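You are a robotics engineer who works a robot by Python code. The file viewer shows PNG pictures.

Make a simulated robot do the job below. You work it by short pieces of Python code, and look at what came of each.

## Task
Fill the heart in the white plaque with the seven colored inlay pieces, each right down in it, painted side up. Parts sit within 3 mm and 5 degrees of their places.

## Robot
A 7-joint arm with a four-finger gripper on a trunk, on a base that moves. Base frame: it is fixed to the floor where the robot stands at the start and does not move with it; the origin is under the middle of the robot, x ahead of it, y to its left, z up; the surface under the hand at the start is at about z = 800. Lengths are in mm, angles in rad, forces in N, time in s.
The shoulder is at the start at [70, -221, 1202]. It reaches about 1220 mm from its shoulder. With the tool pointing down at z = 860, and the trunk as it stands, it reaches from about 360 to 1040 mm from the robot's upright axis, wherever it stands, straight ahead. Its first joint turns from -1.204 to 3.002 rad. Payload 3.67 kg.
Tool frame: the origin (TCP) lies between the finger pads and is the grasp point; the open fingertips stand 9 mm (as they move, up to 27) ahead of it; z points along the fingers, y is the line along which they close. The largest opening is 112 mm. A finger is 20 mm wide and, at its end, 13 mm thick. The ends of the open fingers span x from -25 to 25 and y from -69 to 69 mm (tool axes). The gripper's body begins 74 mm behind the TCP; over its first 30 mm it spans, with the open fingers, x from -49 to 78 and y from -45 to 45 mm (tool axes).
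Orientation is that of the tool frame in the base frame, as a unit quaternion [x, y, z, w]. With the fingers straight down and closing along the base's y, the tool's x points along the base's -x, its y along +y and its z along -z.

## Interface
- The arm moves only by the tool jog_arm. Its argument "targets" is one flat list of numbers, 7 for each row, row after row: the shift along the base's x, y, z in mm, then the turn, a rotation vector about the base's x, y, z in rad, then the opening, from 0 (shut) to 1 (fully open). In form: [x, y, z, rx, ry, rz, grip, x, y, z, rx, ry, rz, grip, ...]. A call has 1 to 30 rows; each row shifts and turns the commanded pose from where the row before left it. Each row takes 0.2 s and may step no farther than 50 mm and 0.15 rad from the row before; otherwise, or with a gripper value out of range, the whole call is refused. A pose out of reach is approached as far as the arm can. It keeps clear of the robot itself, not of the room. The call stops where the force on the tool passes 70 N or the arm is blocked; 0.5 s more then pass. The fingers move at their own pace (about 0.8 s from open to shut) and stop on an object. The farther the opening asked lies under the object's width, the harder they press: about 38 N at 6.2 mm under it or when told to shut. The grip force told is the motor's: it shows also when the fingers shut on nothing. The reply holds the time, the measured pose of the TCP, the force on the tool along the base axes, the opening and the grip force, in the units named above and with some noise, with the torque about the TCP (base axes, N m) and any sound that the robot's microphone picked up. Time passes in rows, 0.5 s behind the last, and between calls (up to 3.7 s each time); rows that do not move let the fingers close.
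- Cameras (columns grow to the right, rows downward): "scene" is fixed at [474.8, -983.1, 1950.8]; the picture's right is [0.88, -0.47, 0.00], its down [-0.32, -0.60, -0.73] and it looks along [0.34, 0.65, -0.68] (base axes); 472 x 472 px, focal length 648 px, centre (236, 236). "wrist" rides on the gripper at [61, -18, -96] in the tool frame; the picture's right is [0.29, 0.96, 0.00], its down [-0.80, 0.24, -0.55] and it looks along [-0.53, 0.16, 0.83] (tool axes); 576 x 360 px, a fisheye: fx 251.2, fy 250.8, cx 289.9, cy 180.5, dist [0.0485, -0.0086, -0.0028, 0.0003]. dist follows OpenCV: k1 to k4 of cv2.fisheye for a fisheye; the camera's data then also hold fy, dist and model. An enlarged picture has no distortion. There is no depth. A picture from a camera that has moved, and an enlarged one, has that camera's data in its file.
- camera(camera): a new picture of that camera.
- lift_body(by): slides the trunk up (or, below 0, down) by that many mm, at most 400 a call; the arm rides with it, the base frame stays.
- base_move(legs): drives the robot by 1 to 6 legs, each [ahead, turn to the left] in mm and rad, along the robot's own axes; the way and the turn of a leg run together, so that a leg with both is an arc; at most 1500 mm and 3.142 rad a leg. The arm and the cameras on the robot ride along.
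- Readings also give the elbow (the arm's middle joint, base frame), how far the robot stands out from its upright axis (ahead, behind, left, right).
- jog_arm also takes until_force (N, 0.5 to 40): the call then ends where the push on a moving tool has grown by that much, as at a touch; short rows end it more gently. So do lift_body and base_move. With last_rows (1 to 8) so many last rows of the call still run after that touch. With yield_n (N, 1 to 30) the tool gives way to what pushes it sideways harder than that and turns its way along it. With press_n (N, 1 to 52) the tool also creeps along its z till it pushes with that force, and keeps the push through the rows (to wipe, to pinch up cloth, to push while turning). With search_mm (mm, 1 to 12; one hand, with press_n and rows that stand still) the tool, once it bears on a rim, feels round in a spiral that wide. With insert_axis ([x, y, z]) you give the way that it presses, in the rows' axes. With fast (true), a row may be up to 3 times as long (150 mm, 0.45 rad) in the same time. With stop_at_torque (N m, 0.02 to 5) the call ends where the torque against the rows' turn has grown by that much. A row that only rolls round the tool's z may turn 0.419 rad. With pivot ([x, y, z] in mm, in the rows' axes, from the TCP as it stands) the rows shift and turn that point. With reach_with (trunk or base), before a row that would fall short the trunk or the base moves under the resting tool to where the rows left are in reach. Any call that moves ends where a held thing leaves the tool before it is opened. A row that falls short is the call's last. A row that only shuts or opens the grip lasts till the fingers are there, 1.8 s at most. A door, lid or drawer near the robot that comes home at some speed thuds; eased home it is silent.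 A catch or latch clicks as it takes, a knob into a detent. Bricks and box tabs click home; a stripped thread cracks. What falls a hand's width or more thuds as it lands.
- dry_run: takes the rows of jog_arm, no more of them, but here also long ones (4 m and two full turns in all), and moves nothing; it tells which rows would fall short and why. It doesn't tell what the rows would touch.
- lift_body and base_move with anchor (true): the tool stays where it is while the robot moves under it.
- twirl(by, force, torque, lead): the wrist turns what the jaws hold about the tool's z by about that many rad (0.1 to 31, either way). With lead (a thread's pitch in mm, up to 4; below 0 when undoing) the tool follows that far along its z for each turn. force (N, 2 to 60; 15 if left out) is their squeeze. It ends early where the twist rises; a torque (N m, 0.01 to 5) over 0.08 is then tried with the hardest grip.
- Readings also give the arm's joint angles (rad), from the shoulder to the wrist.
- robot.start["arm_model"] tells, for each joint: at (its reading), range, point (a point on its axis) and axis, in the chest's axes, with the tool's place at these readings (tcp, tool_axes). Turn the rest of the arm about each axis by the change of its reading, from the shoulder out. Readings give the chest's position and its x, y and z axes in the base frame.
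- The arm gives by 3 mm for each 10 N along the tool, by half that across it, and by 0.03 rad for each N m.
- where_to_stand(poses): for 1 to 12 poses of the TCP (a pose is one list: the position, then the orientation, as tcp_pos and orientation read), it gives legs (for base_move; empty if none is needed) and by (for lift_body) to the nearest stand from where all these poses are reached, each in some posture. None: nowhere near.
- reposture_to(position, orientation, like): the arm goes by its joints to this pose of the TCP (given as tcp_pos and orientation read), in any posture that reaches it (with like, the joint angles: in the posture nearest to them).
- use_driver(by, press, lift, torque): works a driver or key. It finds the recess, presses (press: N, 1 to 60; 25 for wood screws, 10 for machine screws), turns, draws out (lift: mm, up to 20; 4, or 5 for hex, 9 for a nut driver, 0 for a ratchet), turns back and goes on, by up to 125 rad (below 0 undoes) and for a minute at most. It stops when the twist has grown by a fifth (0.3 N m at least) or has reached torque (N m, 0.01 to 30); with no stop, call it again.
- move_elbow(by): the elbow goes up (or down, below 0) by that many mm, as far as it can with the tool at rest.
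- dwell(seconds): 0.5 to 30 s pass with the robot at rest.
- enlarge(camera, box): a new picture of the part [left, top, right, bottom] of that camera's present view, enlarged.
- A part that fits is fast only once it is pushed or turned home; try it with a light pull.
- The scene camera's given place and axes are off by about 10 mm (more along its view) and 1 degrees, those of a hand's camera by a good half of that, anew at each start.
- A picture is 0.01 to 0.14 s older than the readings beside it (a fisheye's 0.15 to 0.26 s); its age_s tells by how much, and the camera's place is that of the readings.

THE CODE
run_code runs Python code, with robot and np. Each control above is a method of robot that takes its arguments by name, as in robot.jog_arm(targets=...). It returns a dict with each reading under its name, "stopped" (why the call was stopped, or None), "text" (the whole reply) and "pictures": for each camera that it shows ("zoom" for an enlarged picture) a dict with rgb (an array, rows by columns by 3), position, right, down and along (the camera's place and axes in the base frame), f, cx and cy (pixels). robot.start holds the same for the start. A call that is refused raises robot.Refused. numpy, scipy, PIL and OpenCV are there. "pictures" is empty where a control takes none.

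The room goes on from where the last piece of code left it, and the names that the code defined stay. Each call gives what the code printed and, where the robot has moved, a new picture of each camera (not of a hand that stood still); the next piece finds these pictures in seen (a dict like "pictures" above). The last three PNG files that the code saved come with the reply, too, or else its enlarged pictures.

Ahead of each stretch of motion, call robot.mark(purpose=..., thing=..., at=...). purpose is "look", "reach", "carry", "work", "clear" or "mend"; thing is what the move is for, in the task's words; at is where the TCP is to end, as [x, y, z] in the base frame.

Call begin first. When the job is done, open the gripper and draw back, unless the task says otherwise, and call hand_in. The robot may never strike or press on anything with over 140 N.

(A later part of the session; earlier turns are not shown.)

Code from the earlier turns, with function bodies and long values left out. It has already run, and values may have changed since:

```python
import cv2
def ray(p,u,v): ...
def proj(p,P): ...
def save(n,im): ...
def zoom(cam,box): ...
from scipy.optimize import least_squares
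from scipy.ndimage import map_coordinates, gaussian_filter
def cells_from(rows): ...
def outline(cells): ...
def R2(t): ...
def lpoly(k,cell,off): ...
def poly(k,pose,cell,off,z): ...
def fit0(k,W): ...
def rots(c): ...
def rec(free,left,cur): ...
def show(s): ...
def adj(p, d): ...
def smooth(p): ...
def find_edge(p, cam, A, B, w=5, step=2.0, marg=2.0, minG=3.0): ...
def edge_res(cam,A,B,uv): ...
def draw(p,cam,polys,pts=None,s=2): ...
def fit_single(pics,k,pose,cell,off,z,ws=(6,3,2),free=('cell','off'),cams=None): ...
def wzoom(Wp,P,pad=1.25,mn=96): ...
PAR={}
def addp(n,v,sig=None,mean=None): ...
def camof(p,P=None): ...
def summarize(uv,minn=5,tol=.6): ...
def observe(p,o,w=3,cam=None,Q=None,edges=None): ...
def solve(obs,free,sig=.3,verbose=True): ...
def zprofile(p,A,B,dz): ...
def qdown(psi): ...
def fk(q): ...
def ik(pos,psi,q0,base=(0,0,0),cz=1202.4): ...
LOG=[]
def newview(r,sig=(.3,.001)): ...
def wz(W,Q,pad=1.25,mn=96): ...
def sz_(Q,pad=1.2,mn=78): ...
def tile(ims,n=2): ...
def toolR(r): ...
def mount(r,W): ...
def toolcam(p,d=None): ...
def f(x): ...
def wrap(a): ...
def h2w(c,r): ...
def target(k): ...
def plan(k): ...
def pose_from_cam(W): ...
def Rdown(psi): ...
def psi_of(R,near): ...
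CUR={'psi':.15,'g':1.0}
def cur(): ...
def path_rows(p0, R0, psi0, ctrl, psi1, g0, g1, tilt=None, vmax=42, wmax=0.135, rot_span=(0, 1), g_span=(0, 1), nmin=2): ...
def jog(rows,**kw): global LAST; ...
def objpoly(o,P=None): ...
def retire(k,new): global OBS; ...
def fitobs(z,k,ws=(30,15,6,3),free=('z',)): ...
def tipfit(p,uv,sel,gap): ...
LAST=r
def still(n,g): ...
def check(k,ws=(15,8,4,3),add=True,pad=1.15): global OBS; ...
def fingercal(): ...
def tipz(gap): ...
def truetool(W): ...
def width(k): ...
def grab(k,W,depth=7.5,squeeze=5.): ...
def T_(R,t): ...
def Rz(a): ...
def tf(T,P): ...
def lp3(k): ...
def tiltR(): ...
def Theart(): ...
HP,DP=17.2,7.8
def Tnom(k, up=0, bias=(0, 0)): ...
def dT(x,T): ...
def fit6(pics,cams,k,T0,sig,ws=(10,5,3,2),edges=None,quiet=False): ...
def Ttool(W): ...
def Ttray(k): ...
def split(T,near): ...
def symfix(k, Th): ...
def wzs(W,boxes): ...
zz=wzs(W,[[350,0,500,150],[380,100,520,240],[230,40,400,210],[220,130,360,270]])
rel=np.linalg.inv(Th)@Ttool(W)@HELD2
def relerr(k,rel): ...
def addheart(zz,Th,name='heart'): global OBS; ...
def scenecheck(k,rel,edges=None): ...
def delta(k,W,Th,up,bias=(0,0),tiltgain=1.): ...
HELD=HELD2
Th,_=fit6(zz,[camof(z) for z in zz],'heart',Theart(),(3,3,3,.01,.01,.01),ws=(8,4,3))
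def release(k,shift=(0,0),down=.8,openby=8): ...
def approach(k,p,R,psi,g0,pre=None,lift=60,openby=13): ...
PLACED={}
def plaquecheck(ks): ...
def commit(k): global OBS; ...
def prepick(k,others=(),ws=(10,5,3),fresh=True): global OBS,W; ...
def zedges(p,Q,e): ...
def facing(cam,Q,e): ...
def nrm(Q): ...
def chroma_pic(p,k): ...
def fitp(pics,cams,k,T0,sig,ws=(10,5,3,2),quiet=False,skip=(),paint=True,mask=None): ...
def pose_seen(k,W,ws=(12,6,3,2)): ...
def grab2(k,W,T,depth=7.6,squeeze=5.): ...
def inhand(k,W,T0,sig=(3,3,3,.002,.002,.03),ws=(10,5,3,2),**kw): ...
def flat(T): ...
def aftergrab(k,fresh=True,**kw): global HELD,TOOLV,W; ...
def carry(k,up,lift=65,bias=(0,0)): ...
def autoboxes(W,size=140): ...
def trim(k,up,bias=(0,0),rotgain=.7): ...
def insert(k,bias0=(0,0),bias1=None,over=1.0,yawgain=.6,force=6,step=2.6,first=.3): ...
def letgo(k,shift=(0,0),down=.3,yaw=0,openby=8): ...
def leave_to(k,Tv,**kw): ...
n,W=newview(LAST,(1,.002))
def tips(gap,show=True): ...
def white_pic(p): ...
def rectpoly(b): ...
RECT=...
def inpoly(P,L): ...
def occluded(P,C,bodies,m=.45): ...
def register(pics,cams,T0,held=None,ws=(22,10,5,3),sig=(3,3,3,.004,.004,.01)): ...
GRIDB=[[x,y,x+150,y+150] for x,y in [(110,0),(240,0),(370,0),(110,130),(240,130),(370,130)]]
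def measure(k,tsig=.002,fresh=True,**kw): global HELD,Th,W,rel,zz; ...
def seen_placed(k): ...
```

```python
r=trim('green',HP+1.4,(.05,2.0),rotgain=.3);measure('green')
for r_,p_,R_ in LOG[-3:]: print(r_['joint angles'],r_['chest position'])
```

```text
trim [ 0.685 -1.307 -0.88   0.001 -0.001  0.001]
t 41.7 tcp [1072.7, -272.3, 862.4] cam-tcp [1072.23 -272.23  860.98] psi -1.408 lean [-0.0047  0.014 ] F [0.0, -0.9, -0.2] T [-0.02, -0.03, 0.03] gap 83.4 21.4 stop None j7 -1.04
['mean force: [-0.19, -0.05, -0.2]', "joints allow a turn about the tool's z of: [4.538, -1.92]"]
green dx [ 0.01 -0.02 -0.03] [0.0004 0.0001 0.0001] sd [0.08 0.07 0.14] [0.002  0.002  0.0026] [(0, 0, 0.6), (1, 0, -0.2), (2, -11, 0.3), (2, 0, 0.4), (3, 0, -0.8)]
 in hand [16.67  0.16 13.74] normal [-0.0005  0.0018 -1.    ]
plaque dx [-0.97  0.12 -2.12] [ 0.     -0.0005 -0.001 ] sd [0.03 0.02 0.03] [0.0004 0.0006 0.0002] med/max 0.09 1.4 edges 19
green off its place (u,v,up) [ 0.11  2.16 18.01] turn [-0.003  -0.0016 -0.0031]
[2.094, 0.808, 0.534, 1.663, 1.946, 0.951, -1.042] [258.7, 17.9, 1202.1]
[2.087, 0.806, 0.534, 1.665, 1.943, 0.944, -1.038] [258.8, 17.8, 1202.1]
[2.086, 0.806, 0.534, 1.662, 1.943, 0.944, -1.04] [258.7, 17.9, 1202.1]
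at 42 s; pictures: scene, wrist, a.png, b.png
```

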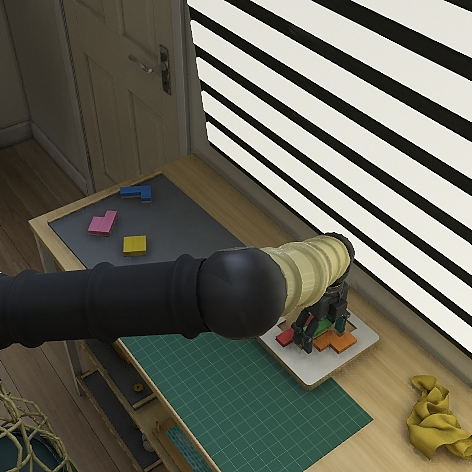

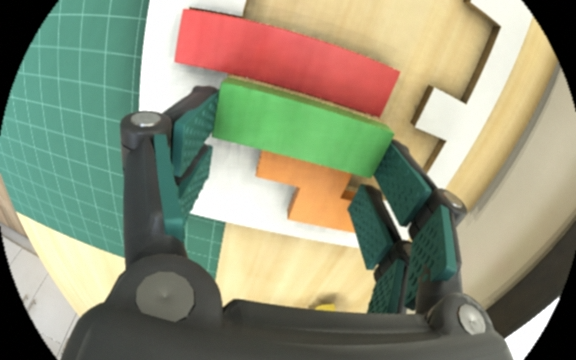

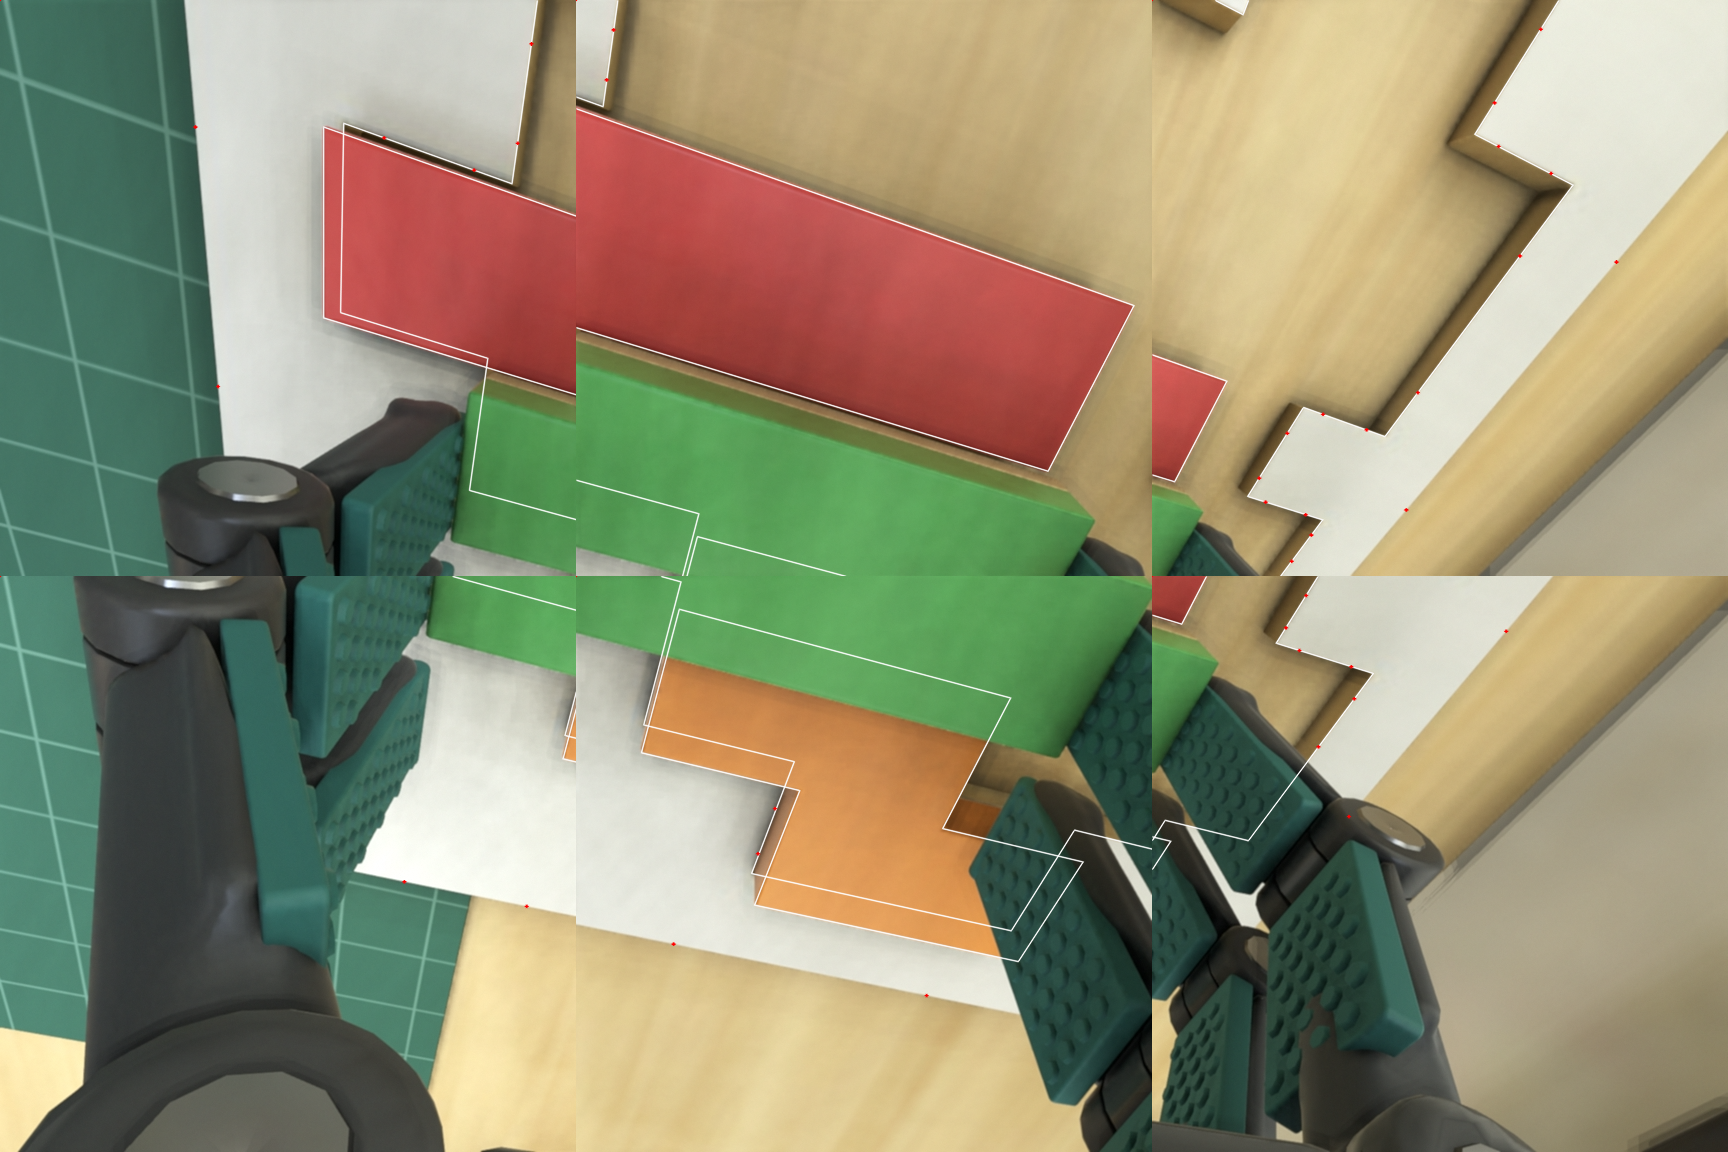

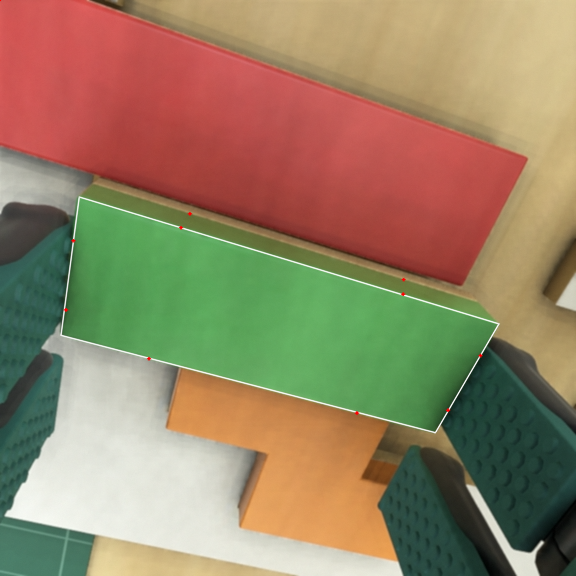

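```python
def sink(k,side=(0,0),slide=(0,0),over=.8,force=5,step=2.6,yaw=0):
    up=rel[2,3]-Tnom(k)[2,3];g=CUR['g'];nz=Th[:3,2];U=Th[:3,:2]
    rest=up-1.2;n=int(np.ceil(rest/step));rows=[np.r_[-nz*rest/n,0,0,0,g] for i in range(n)]
    rows[0][:3]+=U@np.array(side,float);rows[0][5]+=yaw
    rows.append(np.r_[U@np.array(slide,float)-nz*.5,0,0,0,g]);rows.append(np.r_[-nz*(.7+over),0,0,0,g])
    return jog(np.vstack([rows,still(2,g)]),until_force=force)
r=sink('green',slide=(0,-2.2));measure('green')
```

```text
t 44.1 tcp [1069.6, -272.7, 844.4] cam-tcp [1069.88 -272.75  843.29] psi -1.4058 lean [-0.0045  0.0169] F [2.5, -0.7, 3.2] T [-0.03, 0.05, -0.02] gap 83.4 21.5 stop None j7 -1.033
['mean force: [1.95, -0.44, 3.11]', "joints allow a turn about the tool's z of: [4.538, -1.92]"]
green dx [-0.19 -0.02  0.05] [ 0.0001 -0.      0.0024] sd [0.1  0.06 0.14] [0.002  0.002  0.0029] [(0, 0, 0.1), (1, 0, -0.1), (2, 0, 1.1), (3, 0, -0.8)]
 in hand [16.48  0.14 13.78] normal [-0.0005  0.0019 -1.    ]
plaque dx [-1.22 -0.13 -1.68] [ 0.0002  0.0007 -0.001 ] sd [0.03 0.02 0.02] [0.0003 0.0005 0.0002] med/max 0.11 0.9 edges 18
green off its place (u,v,up) [ 0.2   0.18 -0.2 ] turn [-0.0047 -0.0013 -0.0034]
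at 44 s; pictures: scene, wrist, a.png, b.png
```

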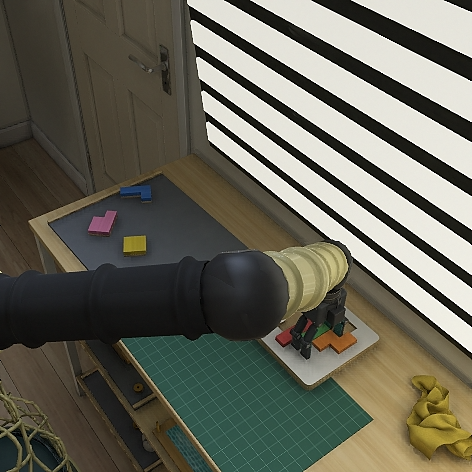

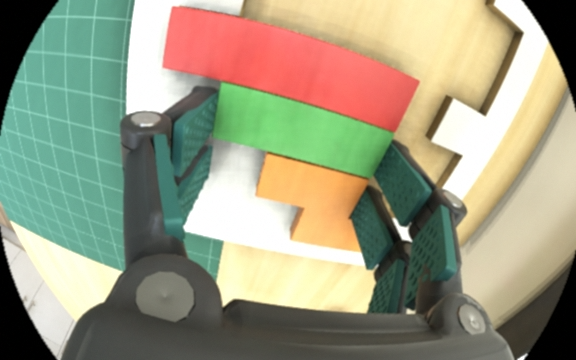

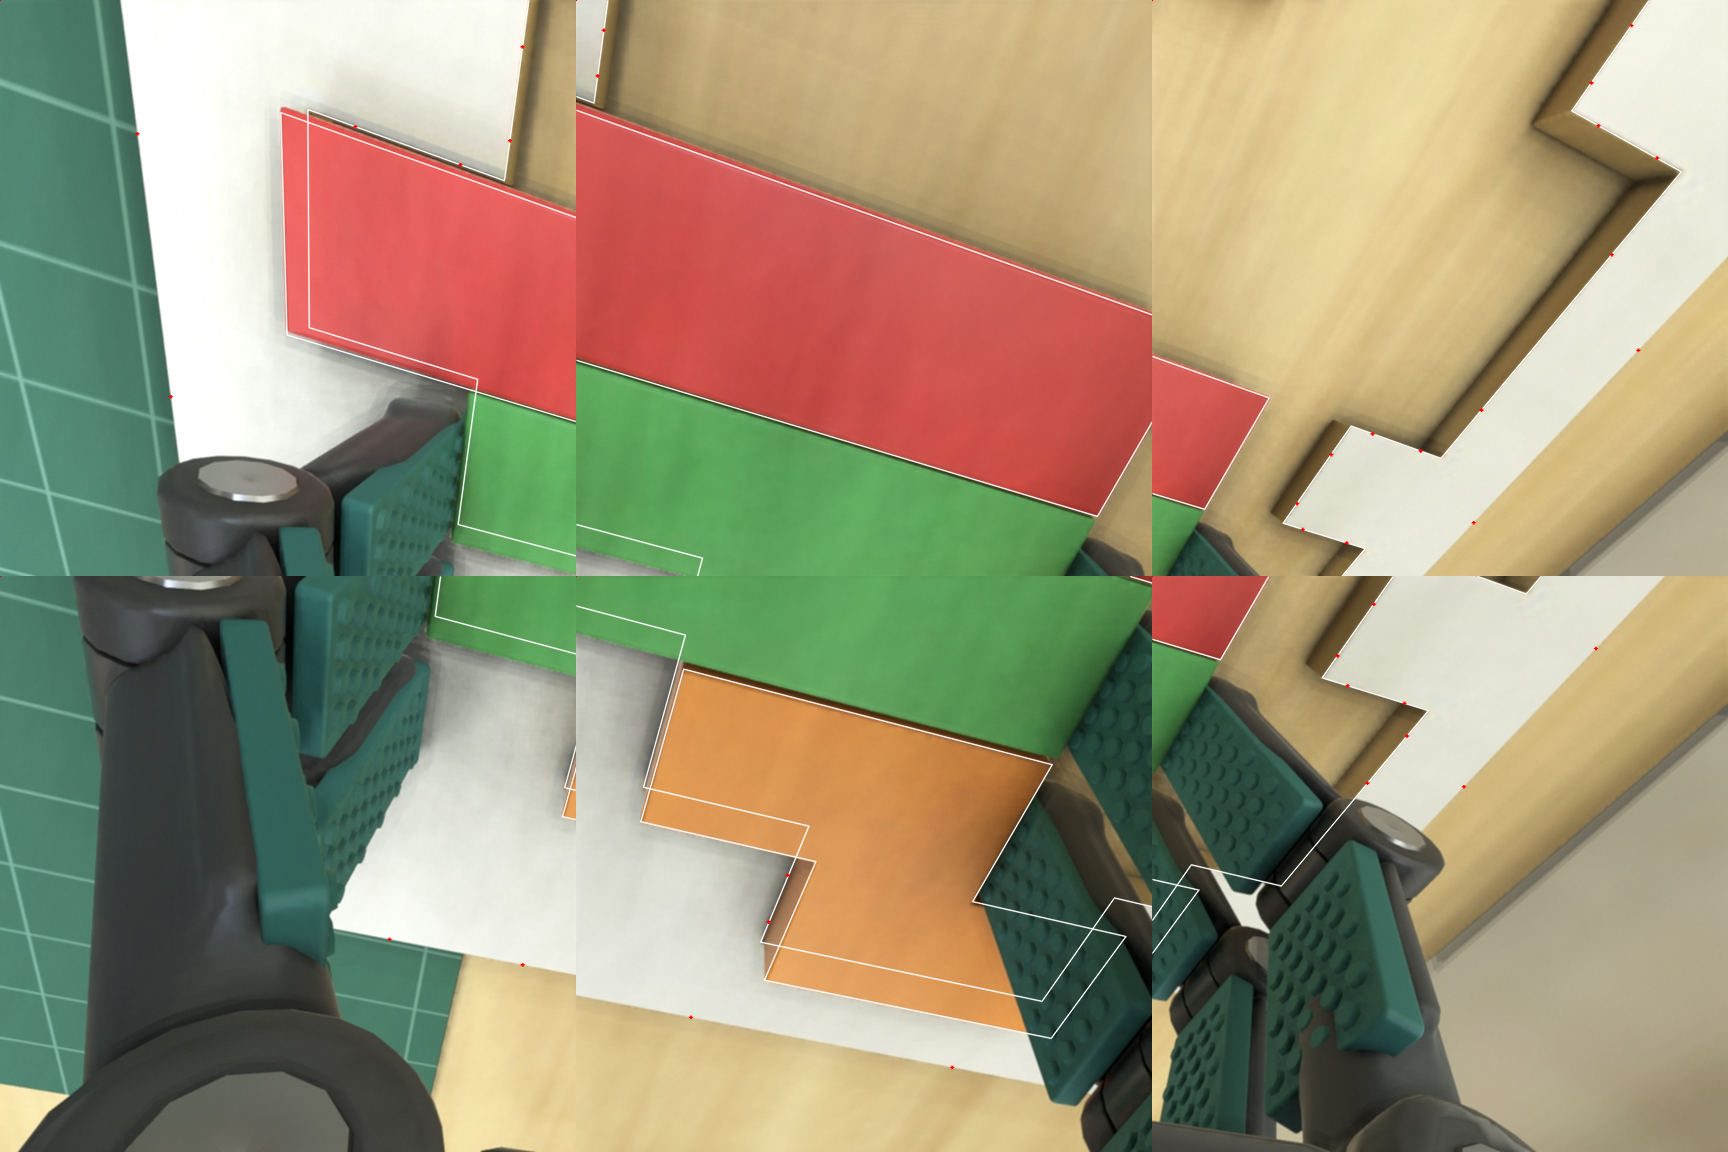

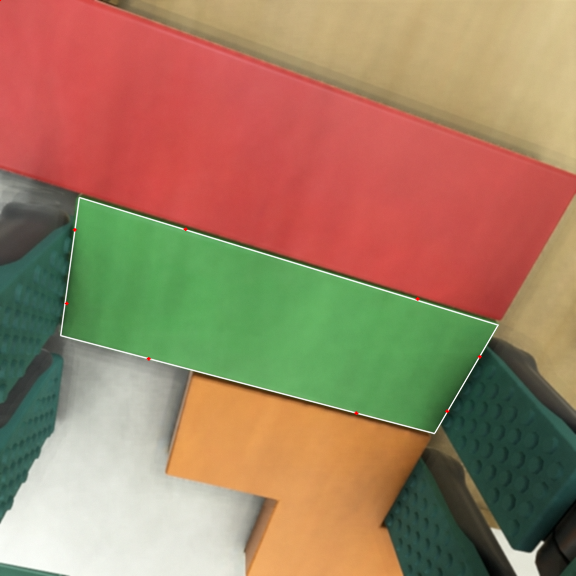

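```python
def letgo(k,shift=(0,0),down=0,yaw=0,openby=8,after=(0,0)):
    g=CUR['g'];go=(width(k)+openby)/112;rows=[]
    if np.abs(shift).max()>0 or down or yaw: rows+=[np.r_[Th[:3,:2]@np.array(shift)-Th[:3,2]*down,0,0,yaw,g],still(1,g)[0]]
    rows+=[still(1,go)[0],np.r_[Th[:3,:2]@np.array(after,float),0,0,0,go]]
    robot.mark(purpose='clear',thing=k+' inlay piece',at=truetool(W)[0].tolist())
    Tv=Theart()@np.linalg.inv(Th)@Ttool(W);Tv[:3,3]+=np.array(rows)[:,:3].sum(0)-[0,0,1.2]
    PLACED[k]=rel.copy()
    return jog(np.array(rows)),Tv
r,Tv=letgo('green',openby=7,after=(-1.5,0))
r=leave_to('purple',Tv,openby=12)
def plaquecheck(ks):
    zs=[zoom('scene',b) for b in ([270,283,360,373],[268,284,346,362],[284,295,362,373])]
    for z in zs: z['cam']='scene'
    cams=[camof(z) for z in zs]
    Ths,_=register(zs,cams,Theart(),sig=(3,3,.01,.0003,.0003,.02),ws=(8,4,2))
    Qs=[]
    for k in ks:
        T,_=fit6(zs,cams,k,Ths@Tnom(k,up=.45),(2,2,.01,.0003,.0003,.03),ws=(5,3,2),quiet=True)
        PLACED[k]=np.linalg.inv(Ths)@T;relerr(k,PLACED[k]);Qs.append(tf(T,lp3(k)))
    save('b.png',np.hstack([cv2.resize(zs[0]['rgb'],None,fx=2,fy=2,interpolation=cv2.INTER_CUBIC),draw(zs[0],cams[0],Qs+[tf(Ths,lp3('heart'))])]))
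def atpick(k):
    global W,TS
    n,W=newview(LAST,(1,.002));TS,ims=pose_seen(k,W,ws=(16,8,4,2))
    zs=sz_(objpoly(k),mn=70);save('a.png',tile(ims+[zs['rgb']]))
    print('tool',truetool(W)[0].round(2),'plan',plan(k)[:2])
plaquecheck(['orange','red','green']);atpick('purple')
```

```text
t 46.4 tcp [1068.8, -271.0, 841.7] cam-tcp [1068.   -272.31  843.17] psi -1.4065 lean [-0.005   0.0152] F [-0.6, 0.3, 0.7] T [0.03, -0.01, 0.0] gap 90.4 0.0 stop None j7 -1.028
["joints allow a turn about the tool's z of: [4.538, -1.92]"]
19 rows; to [788.05  34.97 861.95] 0.2657
t 50.4 tcp [786.9, 37.0, 859.9] cam-tcp [786.28  38.42 861.87] psi 0.2593 lean [0.0057 0.0042] F [0.5, 0.3, 0.2] T [0.01, 0.0, 0.0] gap 67.2 0.1 stop None j7 -1.628
['mean force: [0.29, -0.11, -0.05]', "joints allow a turn about the tool's z of: [4.538, -1.222]"]
plaque dx [-0.18 -0.1   0.  ] [-0.     -0.     -0.0015] sd [0.02 0.02 0.01] [0.0002 0.0002 0.0002] med/max 0.04 0.2 edges 67
orange off its place (u,v,up) [ 0.29 -0.51  0.44] turn [-0.0001  0.     -0.0002]
red off its place (u,v,up) [-0.24 -0.02  0.45] turn [-0.0001  0.0001 -0.0013]
green off its place (u,v,up) [-0.7  -0.01  0.45] turn [-0.0001  0.      0.0015]
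purple dx [-0.44  1.9   0.81] [-0.0003  0.0001 -0.0006] sd [0.06 0.04 0.12] [0.0019 0.0019 0.0016] [(0, -11, 0.3), (0, 0, -0.8), (1, -11, -0.4), (1, 0, -0.7), (2, -11, -0.0), (2, 0, -1.3), (3, 0, 0.1), (4, 0, 0.1), (5, 0, -0.3)]
tool [786.28  38.42 861.87] plan (array([788.0494,  34.9677]), np.float64(0.2657026369163813))
at 50 s; pictures: scene, wrist, b.png, a.png
```

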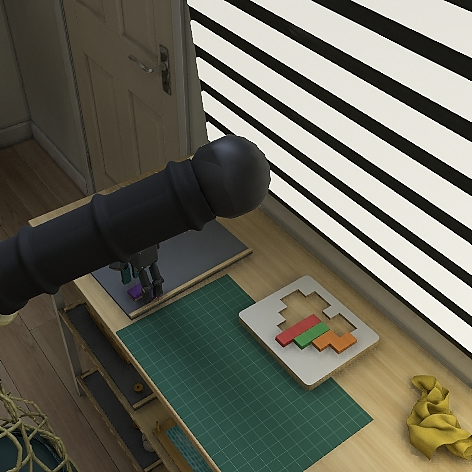

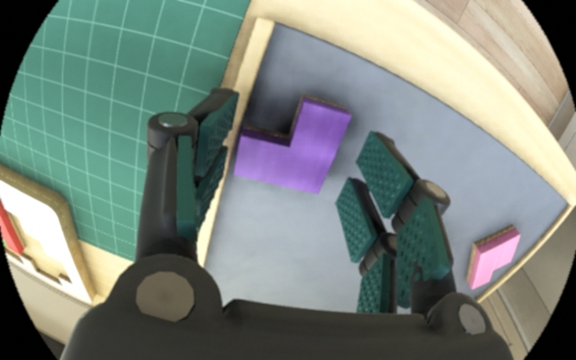

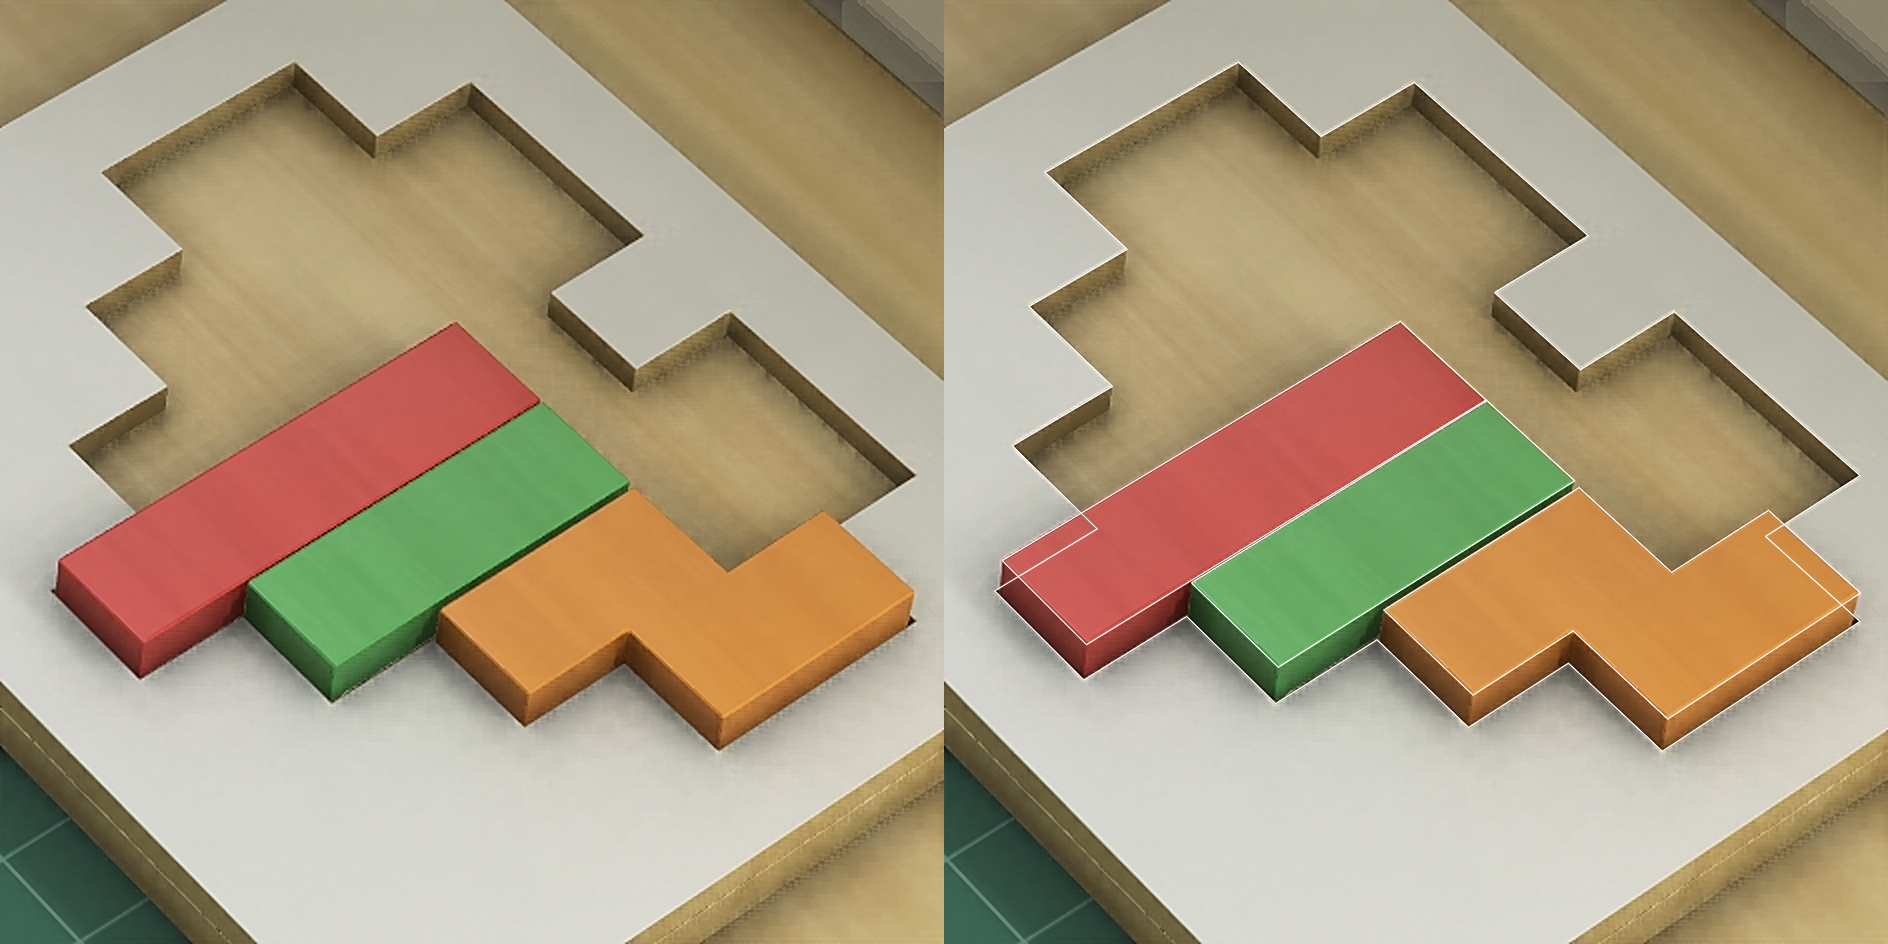

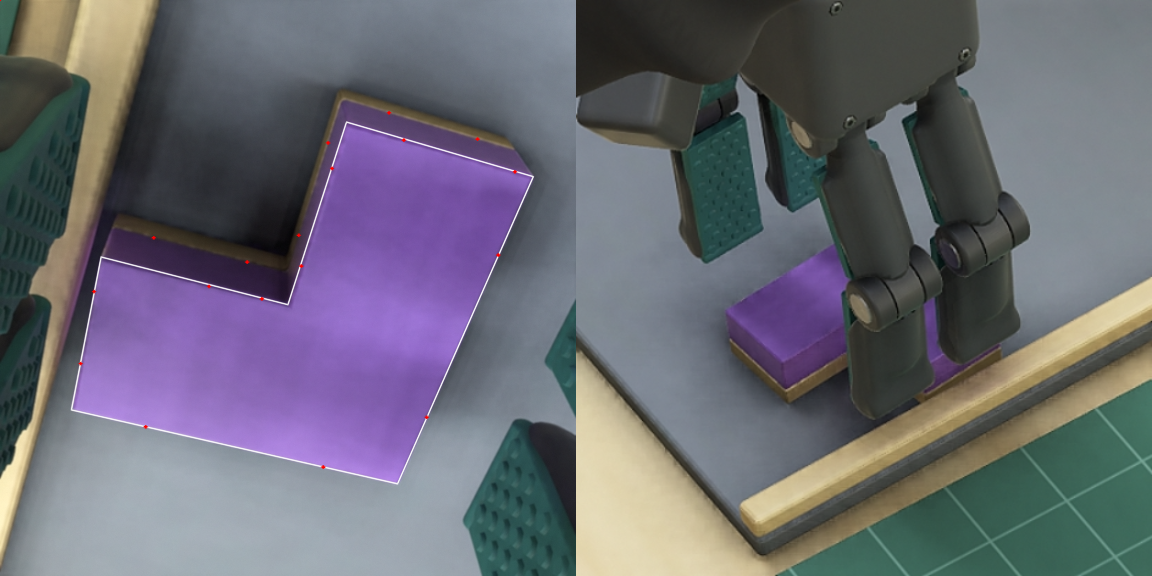

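```python
r=grab2('purple',W,TS,depth=7.2,squeeze=4.5);aftergrab('purple')
```

```text
from [786.28  38.42 861.87] 0.2593 to [787.61  36.87 845.24] 0.2651
t 52.5 tcp [788.8, 35.4, 843.7] cam-tcp [787.23  35.01 844.32] psi 0.27 lean [ 0.0016 -0.0012] F [0.1, -0.6, -0.2] T [-0.01, -0.04, -0.02] gap 55.2 22.2 stop None j7 -1.614
['mean force: [0.1, -0.05, 0.04]', "joints allow a turn about the tool's z of: [4.538, -1.396]"]
purple dx [1.01 0.39 1.17] [ 0.0008 -0.0006 -0.0109] sd [0.07 0.04 0.14] [0.0019 0.0019 0.0017] [(0, -11, 0.3), (0, 0, 0.7), (1, -11, 0.5), (1, 0, -0.5), (2, -11, 0.2), (2, 0, -1.7), (3, 0, -0.2), (4, 0, 1.6), (5, 0, -0.5)]
 in hand [-5.26  4.76 19.46] normal [ 0.0006  0.0008 -1.    ]
fingertips under the top by 6.12 tool by sight [788.29  34.96 845.51]
at 53 s; pictures: scene, wrist, a.png
```

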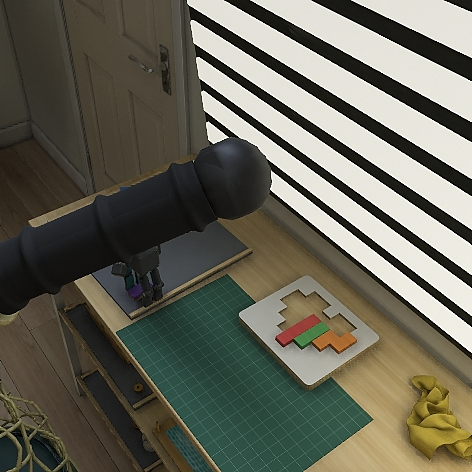

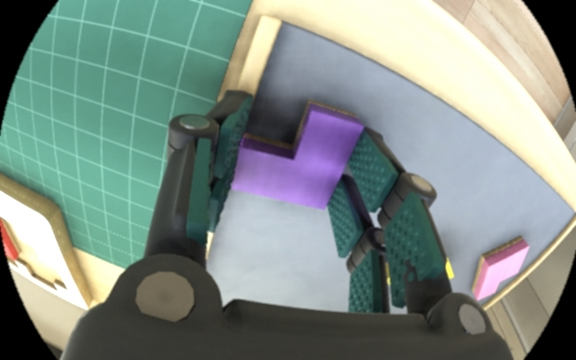

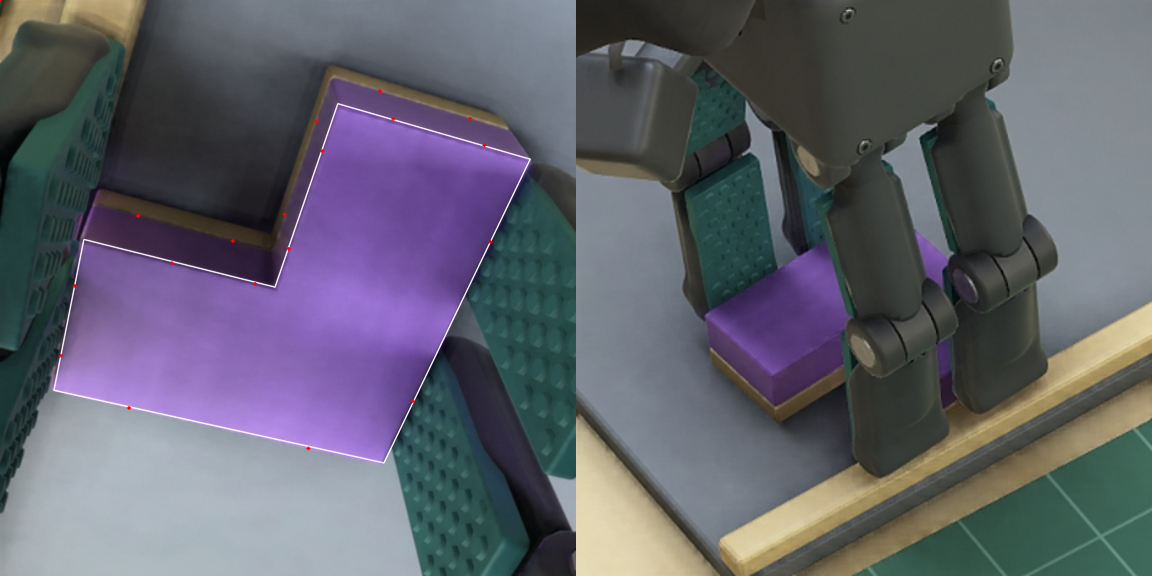

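```python
PAR['p_heart']+=np.array([-.12,-.06,-.001])
r=carry('purple',HP+4,bias=(-.1,1.5))
measure('purple');seen_placed('red')
```

```text
19 rows; to [1044.67 -188.42  872.18] -1.4149 [-0.0018  0.013   0.    ]
[[ 19.72 -17.18  -3.39  -0.     0.    -0.13]
 [ 18.49 -16.11  -9.07  -0.     0.    -0.07]
 [  5.22  -4.55 -17.15   0.     0.     0.  ]
 [  0.04  -0.04  -7.2    0.     0.     0.  ]]
t 56.4 tcp [1044.5, -190.1, 871.5] cam-tcp [1043.35 -189.05  871.74] psi -1.4062 lean [-0.0086  0.0128] F [0.5, 0.8, -0.7] T [0.02, 0.03, 0.0] gap 55.2 21.6 stop None j7 -0.869
['mean force: [-0.1, 0.0, -0.47]', "joints allow a turn about the tool's z of: [4.363, -2.094]"]
purple dx [ 0.1  -0.02 -0.16] [ 0.0007 -0.0007  0.0006] sd [0.07 0.04 0.13] [0.002  0.0019 0.0018] [(0, -11, 0.1), (0, 0, 0.3), (1, -11, 0.8), (1, 0, -2.2), (2, -11, 0.1), (2, 0, 0.6), (3, 0, -0.2), (4, 0, 1.3), (5, 0, -0.4)]
 in hand [-5.17  4.74 19.3 ] normal [ 0.0013  0.0015 -1.    ]
plaque dx [-1.36  0.48 -1.28] [ 0.0003 -0.0006 -0.0014] sd [0.03 0.02 0.03] [0.0004 0.0005 0.0003] med/max 0.07 0.4 edges 22
purple off its place (u,v,up) [ 1.03  1.34 22.25] turn [-0.0022 -0.0077  0.0094]
red dx [ 0.94 -0.22  0.  ] [-0.      0.     -0.0008] sd [0.1 0.2 0.2] [0.001  0.001  0.0042] [(0, 0, 0.0), (3, 0, -0.8)]
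red off its place (u,v,up) [0.12 0.87 0.46] turn [-0.0002  0.0001 -0.0021]
at 56 s; pictures: scene, wrist, a.png, b.png
```

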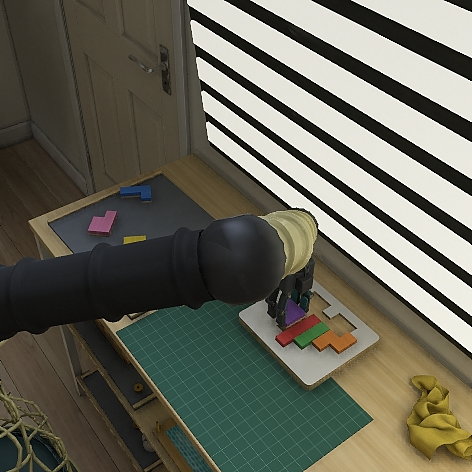

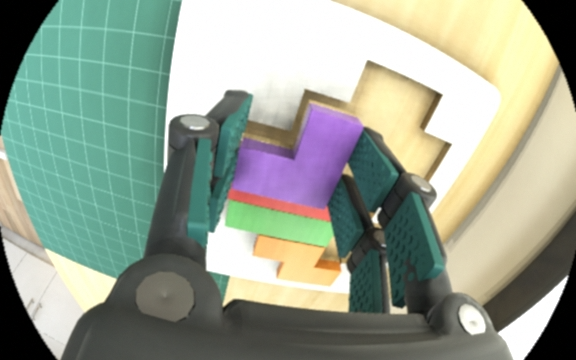

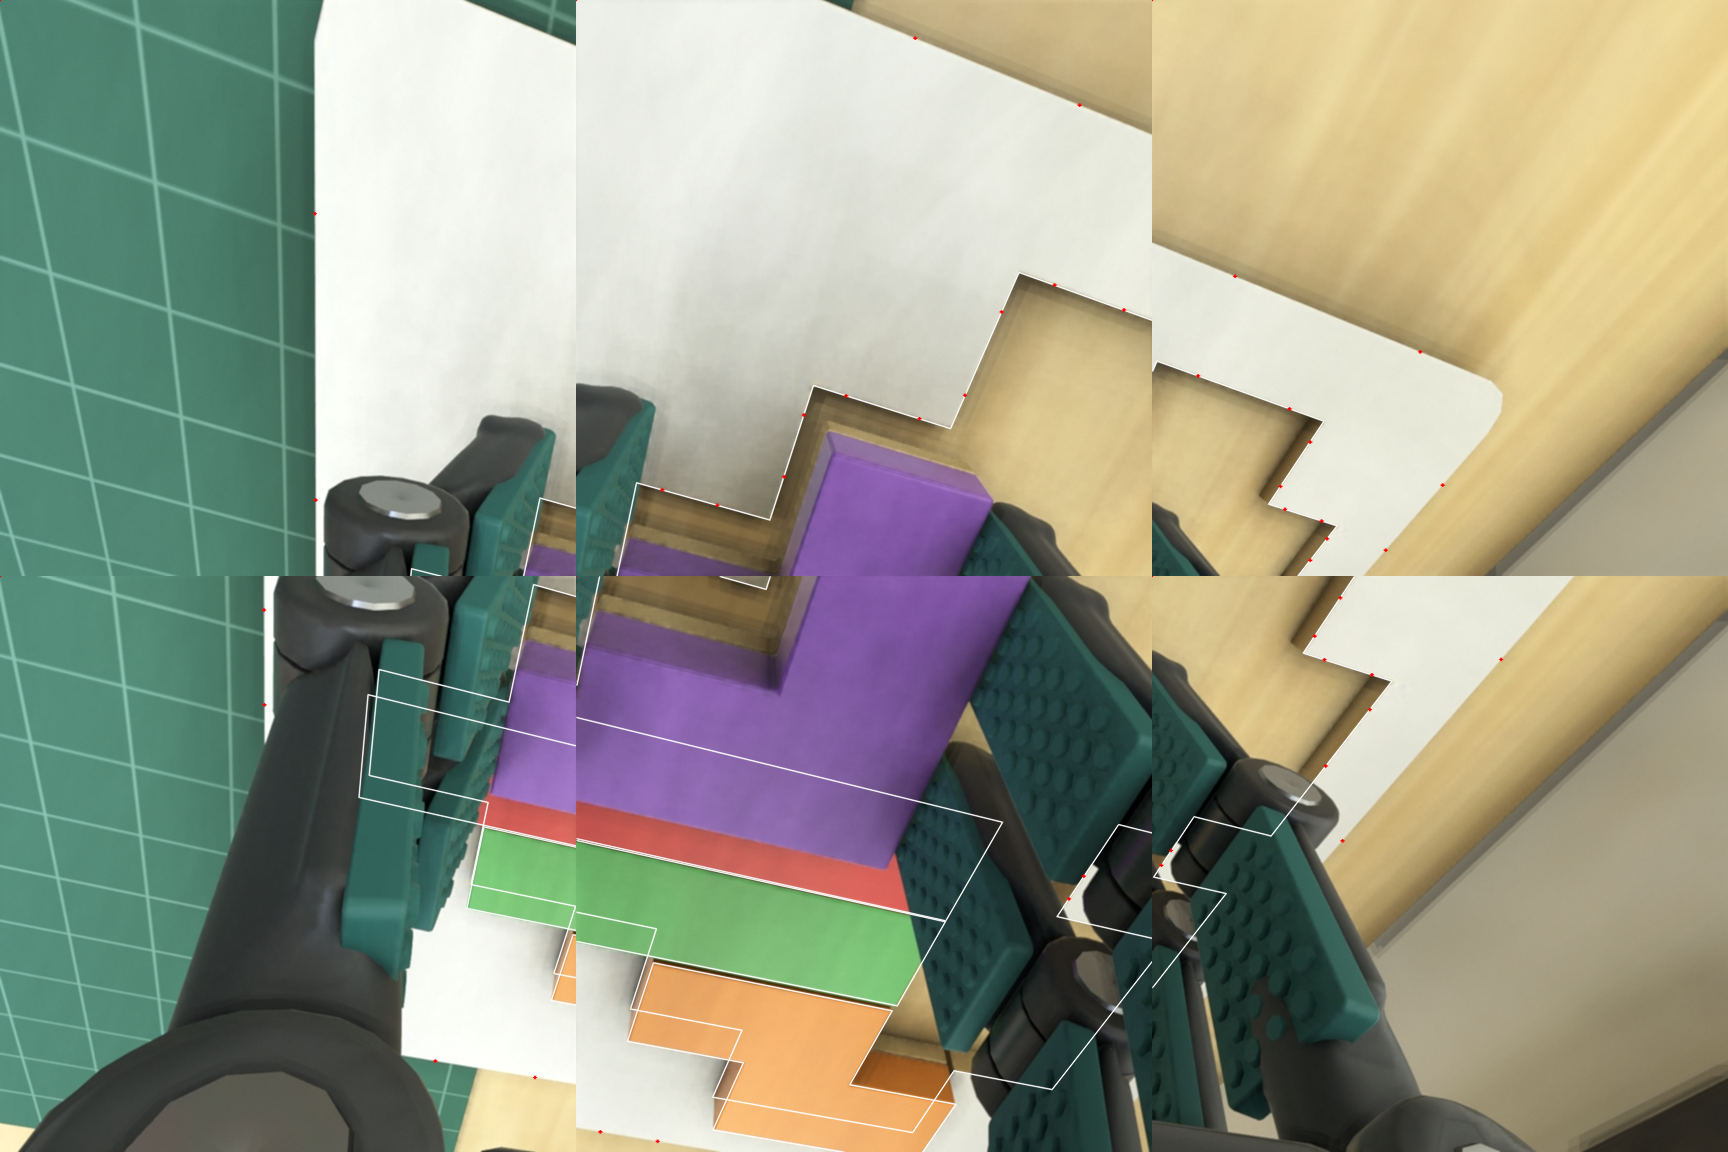

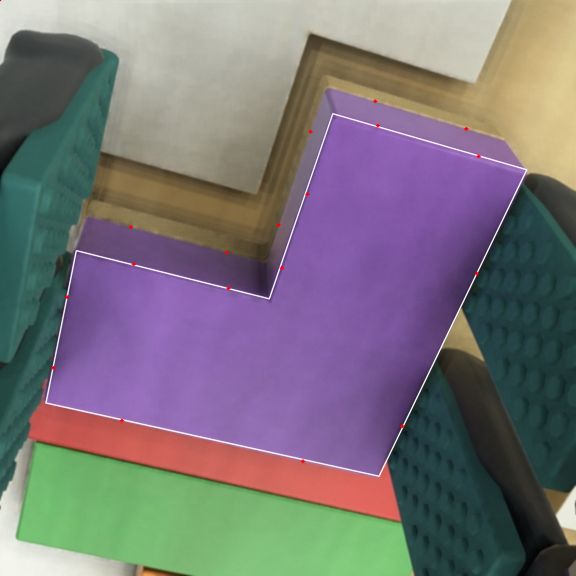

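```python
def trim2(k,up1,up2,bias,rotgain=.7,force=5):
    d=delta(k,W,Th,up1,bias);d[3:]*=rotgain;print('trim',d.round(3));g=CUR['g'];n=int(np.ceil((up1-up2)/4))
    rows=[np.r_[d,g]]+[np.r_[-Th[:3,2]*(up1-up2)/n,0,0,0,g]]*n
    return jog(np.vstack([rows,still(2,g)]),until_force=force)
r=trim2('purple',HP+3,DP+2,(-1.0,1.5));measure('purple')
```

```text
trim [-0.168  1.927 -2.023  0.005 -0.001 -0.007]
t 57.8 tcp [1043.9, -188.3, 858.9] cam-tcp [1043.9  -189.04  859.97] psi -1.4146 lean [0.0013 0.0094] F [0.0, 0.3, -0.3] T [0.0, 0.0, 0.0] gap 55.2 21.8 stop None j7 -0.855
['mean force: [0.0, -0.47, -0.43]', "joints allow a turn about the tool's z of: [4.363, -2.094]"]
purple dx [0.   0.   0.01] [ 0.0007 -0.0008  0.0005] sd [0.06 0.04 0.13] [0.002  0.0019 0.0018] [(0, -11, 0.1), (0, 0, 0.3), (1, -11, 1.2), (1, 0, -1.8), (2, -11, 0.2), (2, 0, 0.5), (3, 0, -0.2), (4, 0, 1.0), (5, 0, -0.7)]
 in hand [-5.17  4.74 19.3 ] normal [ 0.0021  0.0021 -1.    ]
plaque dx [-0.66 -0.73  0.03] [ 0.0008 -0.0003 -0.0013] sd [0.03 0.02 0.03] [0.0004 0.0004 0.0003] med/max 0.07 0.3 edges 23
purple off its place (u,v,up) [-0.35  1.61  9.12] turn [0.0023 0.0003 0.0005]
at 58 s; pictures: scene, wrist, a.png, b.png
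```

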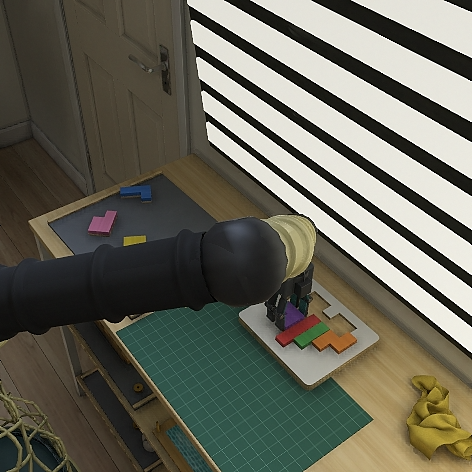

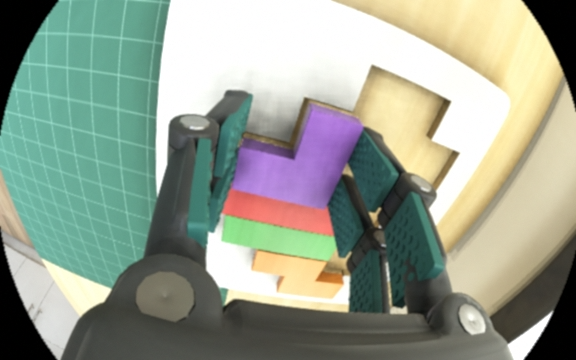

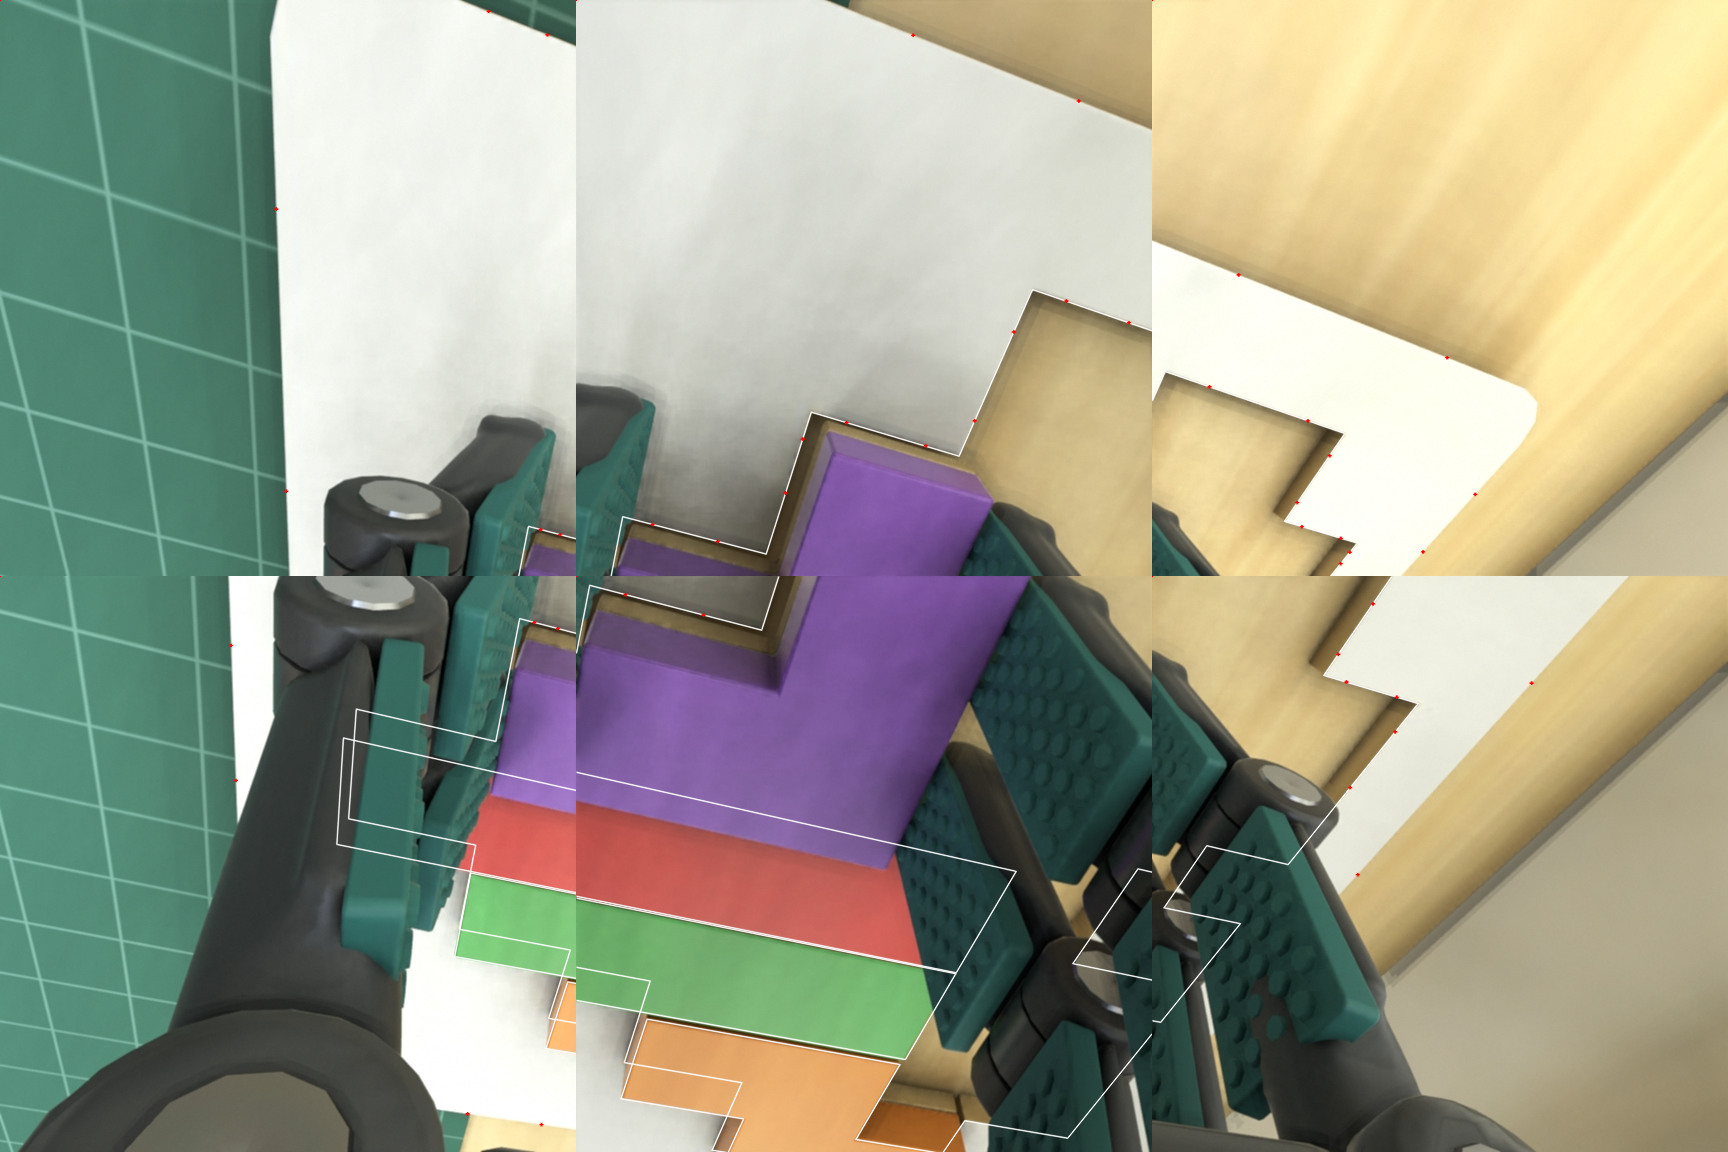

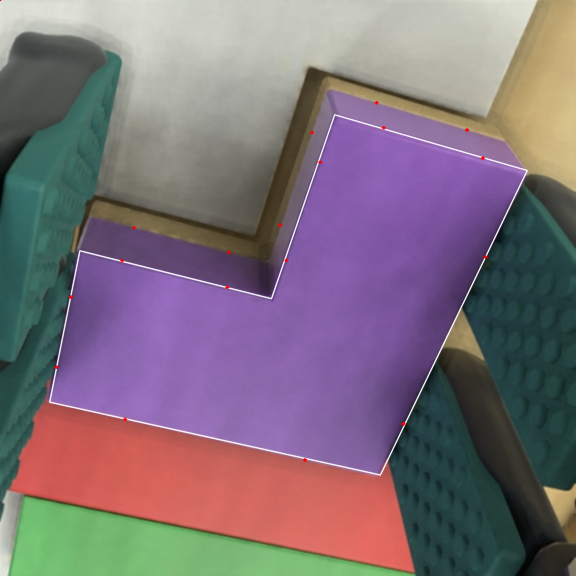

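```python
r=sink('purple',side=(.5,0),slide=(-.1,-1.9),over=.5);measure('purple',tsig=.001)
```

```text
t 59.6 tcp [1043.2, -188.6, 849.4] cam-tcp [1042.01 -187.58  849.46] psi -1.4123 lean [-0.0009  0.0106] F [0.8, -1.3, 1.3] T [-0.09, -0.06, 0.04] gap 55.2 22.2 stop None j7 -0.85
['mean force: [1.33, -0.93, 1.54]', "joints allow a turn about the tool's z of: [4.363, -2.094]"]
purple dx [-0.13  0.    0.05] [ 0.0001 -0.0001 -0.0021] sd [0.07 0.04 0.12] [0.001  0.001  0.0017] [(0, -11, 0.2), (0, 0, 0.3), (1, -11, 0.5), (1, 0, -2.2), (2, -11, -1.6), (2, 0, 0.8), (3, 0, -0.1), (4, 0, 0.6), (5, 0, -0.8)]
 in hand [-5.3   4.75 19.35] normal [ 0.0022  0.0022 -1.    ]
plaque dx [-1.59  1.04 -1.34] [ 0.0008  0.0007 -0.0004] sd [0.03 0.02 0.04] [0.0005 0.0005 0.0003] med/max 0.14 1.3 edges 23
purple off its place (u,v,up) [-0.06  0.75 -0.12] turn [ 0.0017 -0.002   0.0039]
at 60 s; pictures: scene, wrist, a.png, b.png
```

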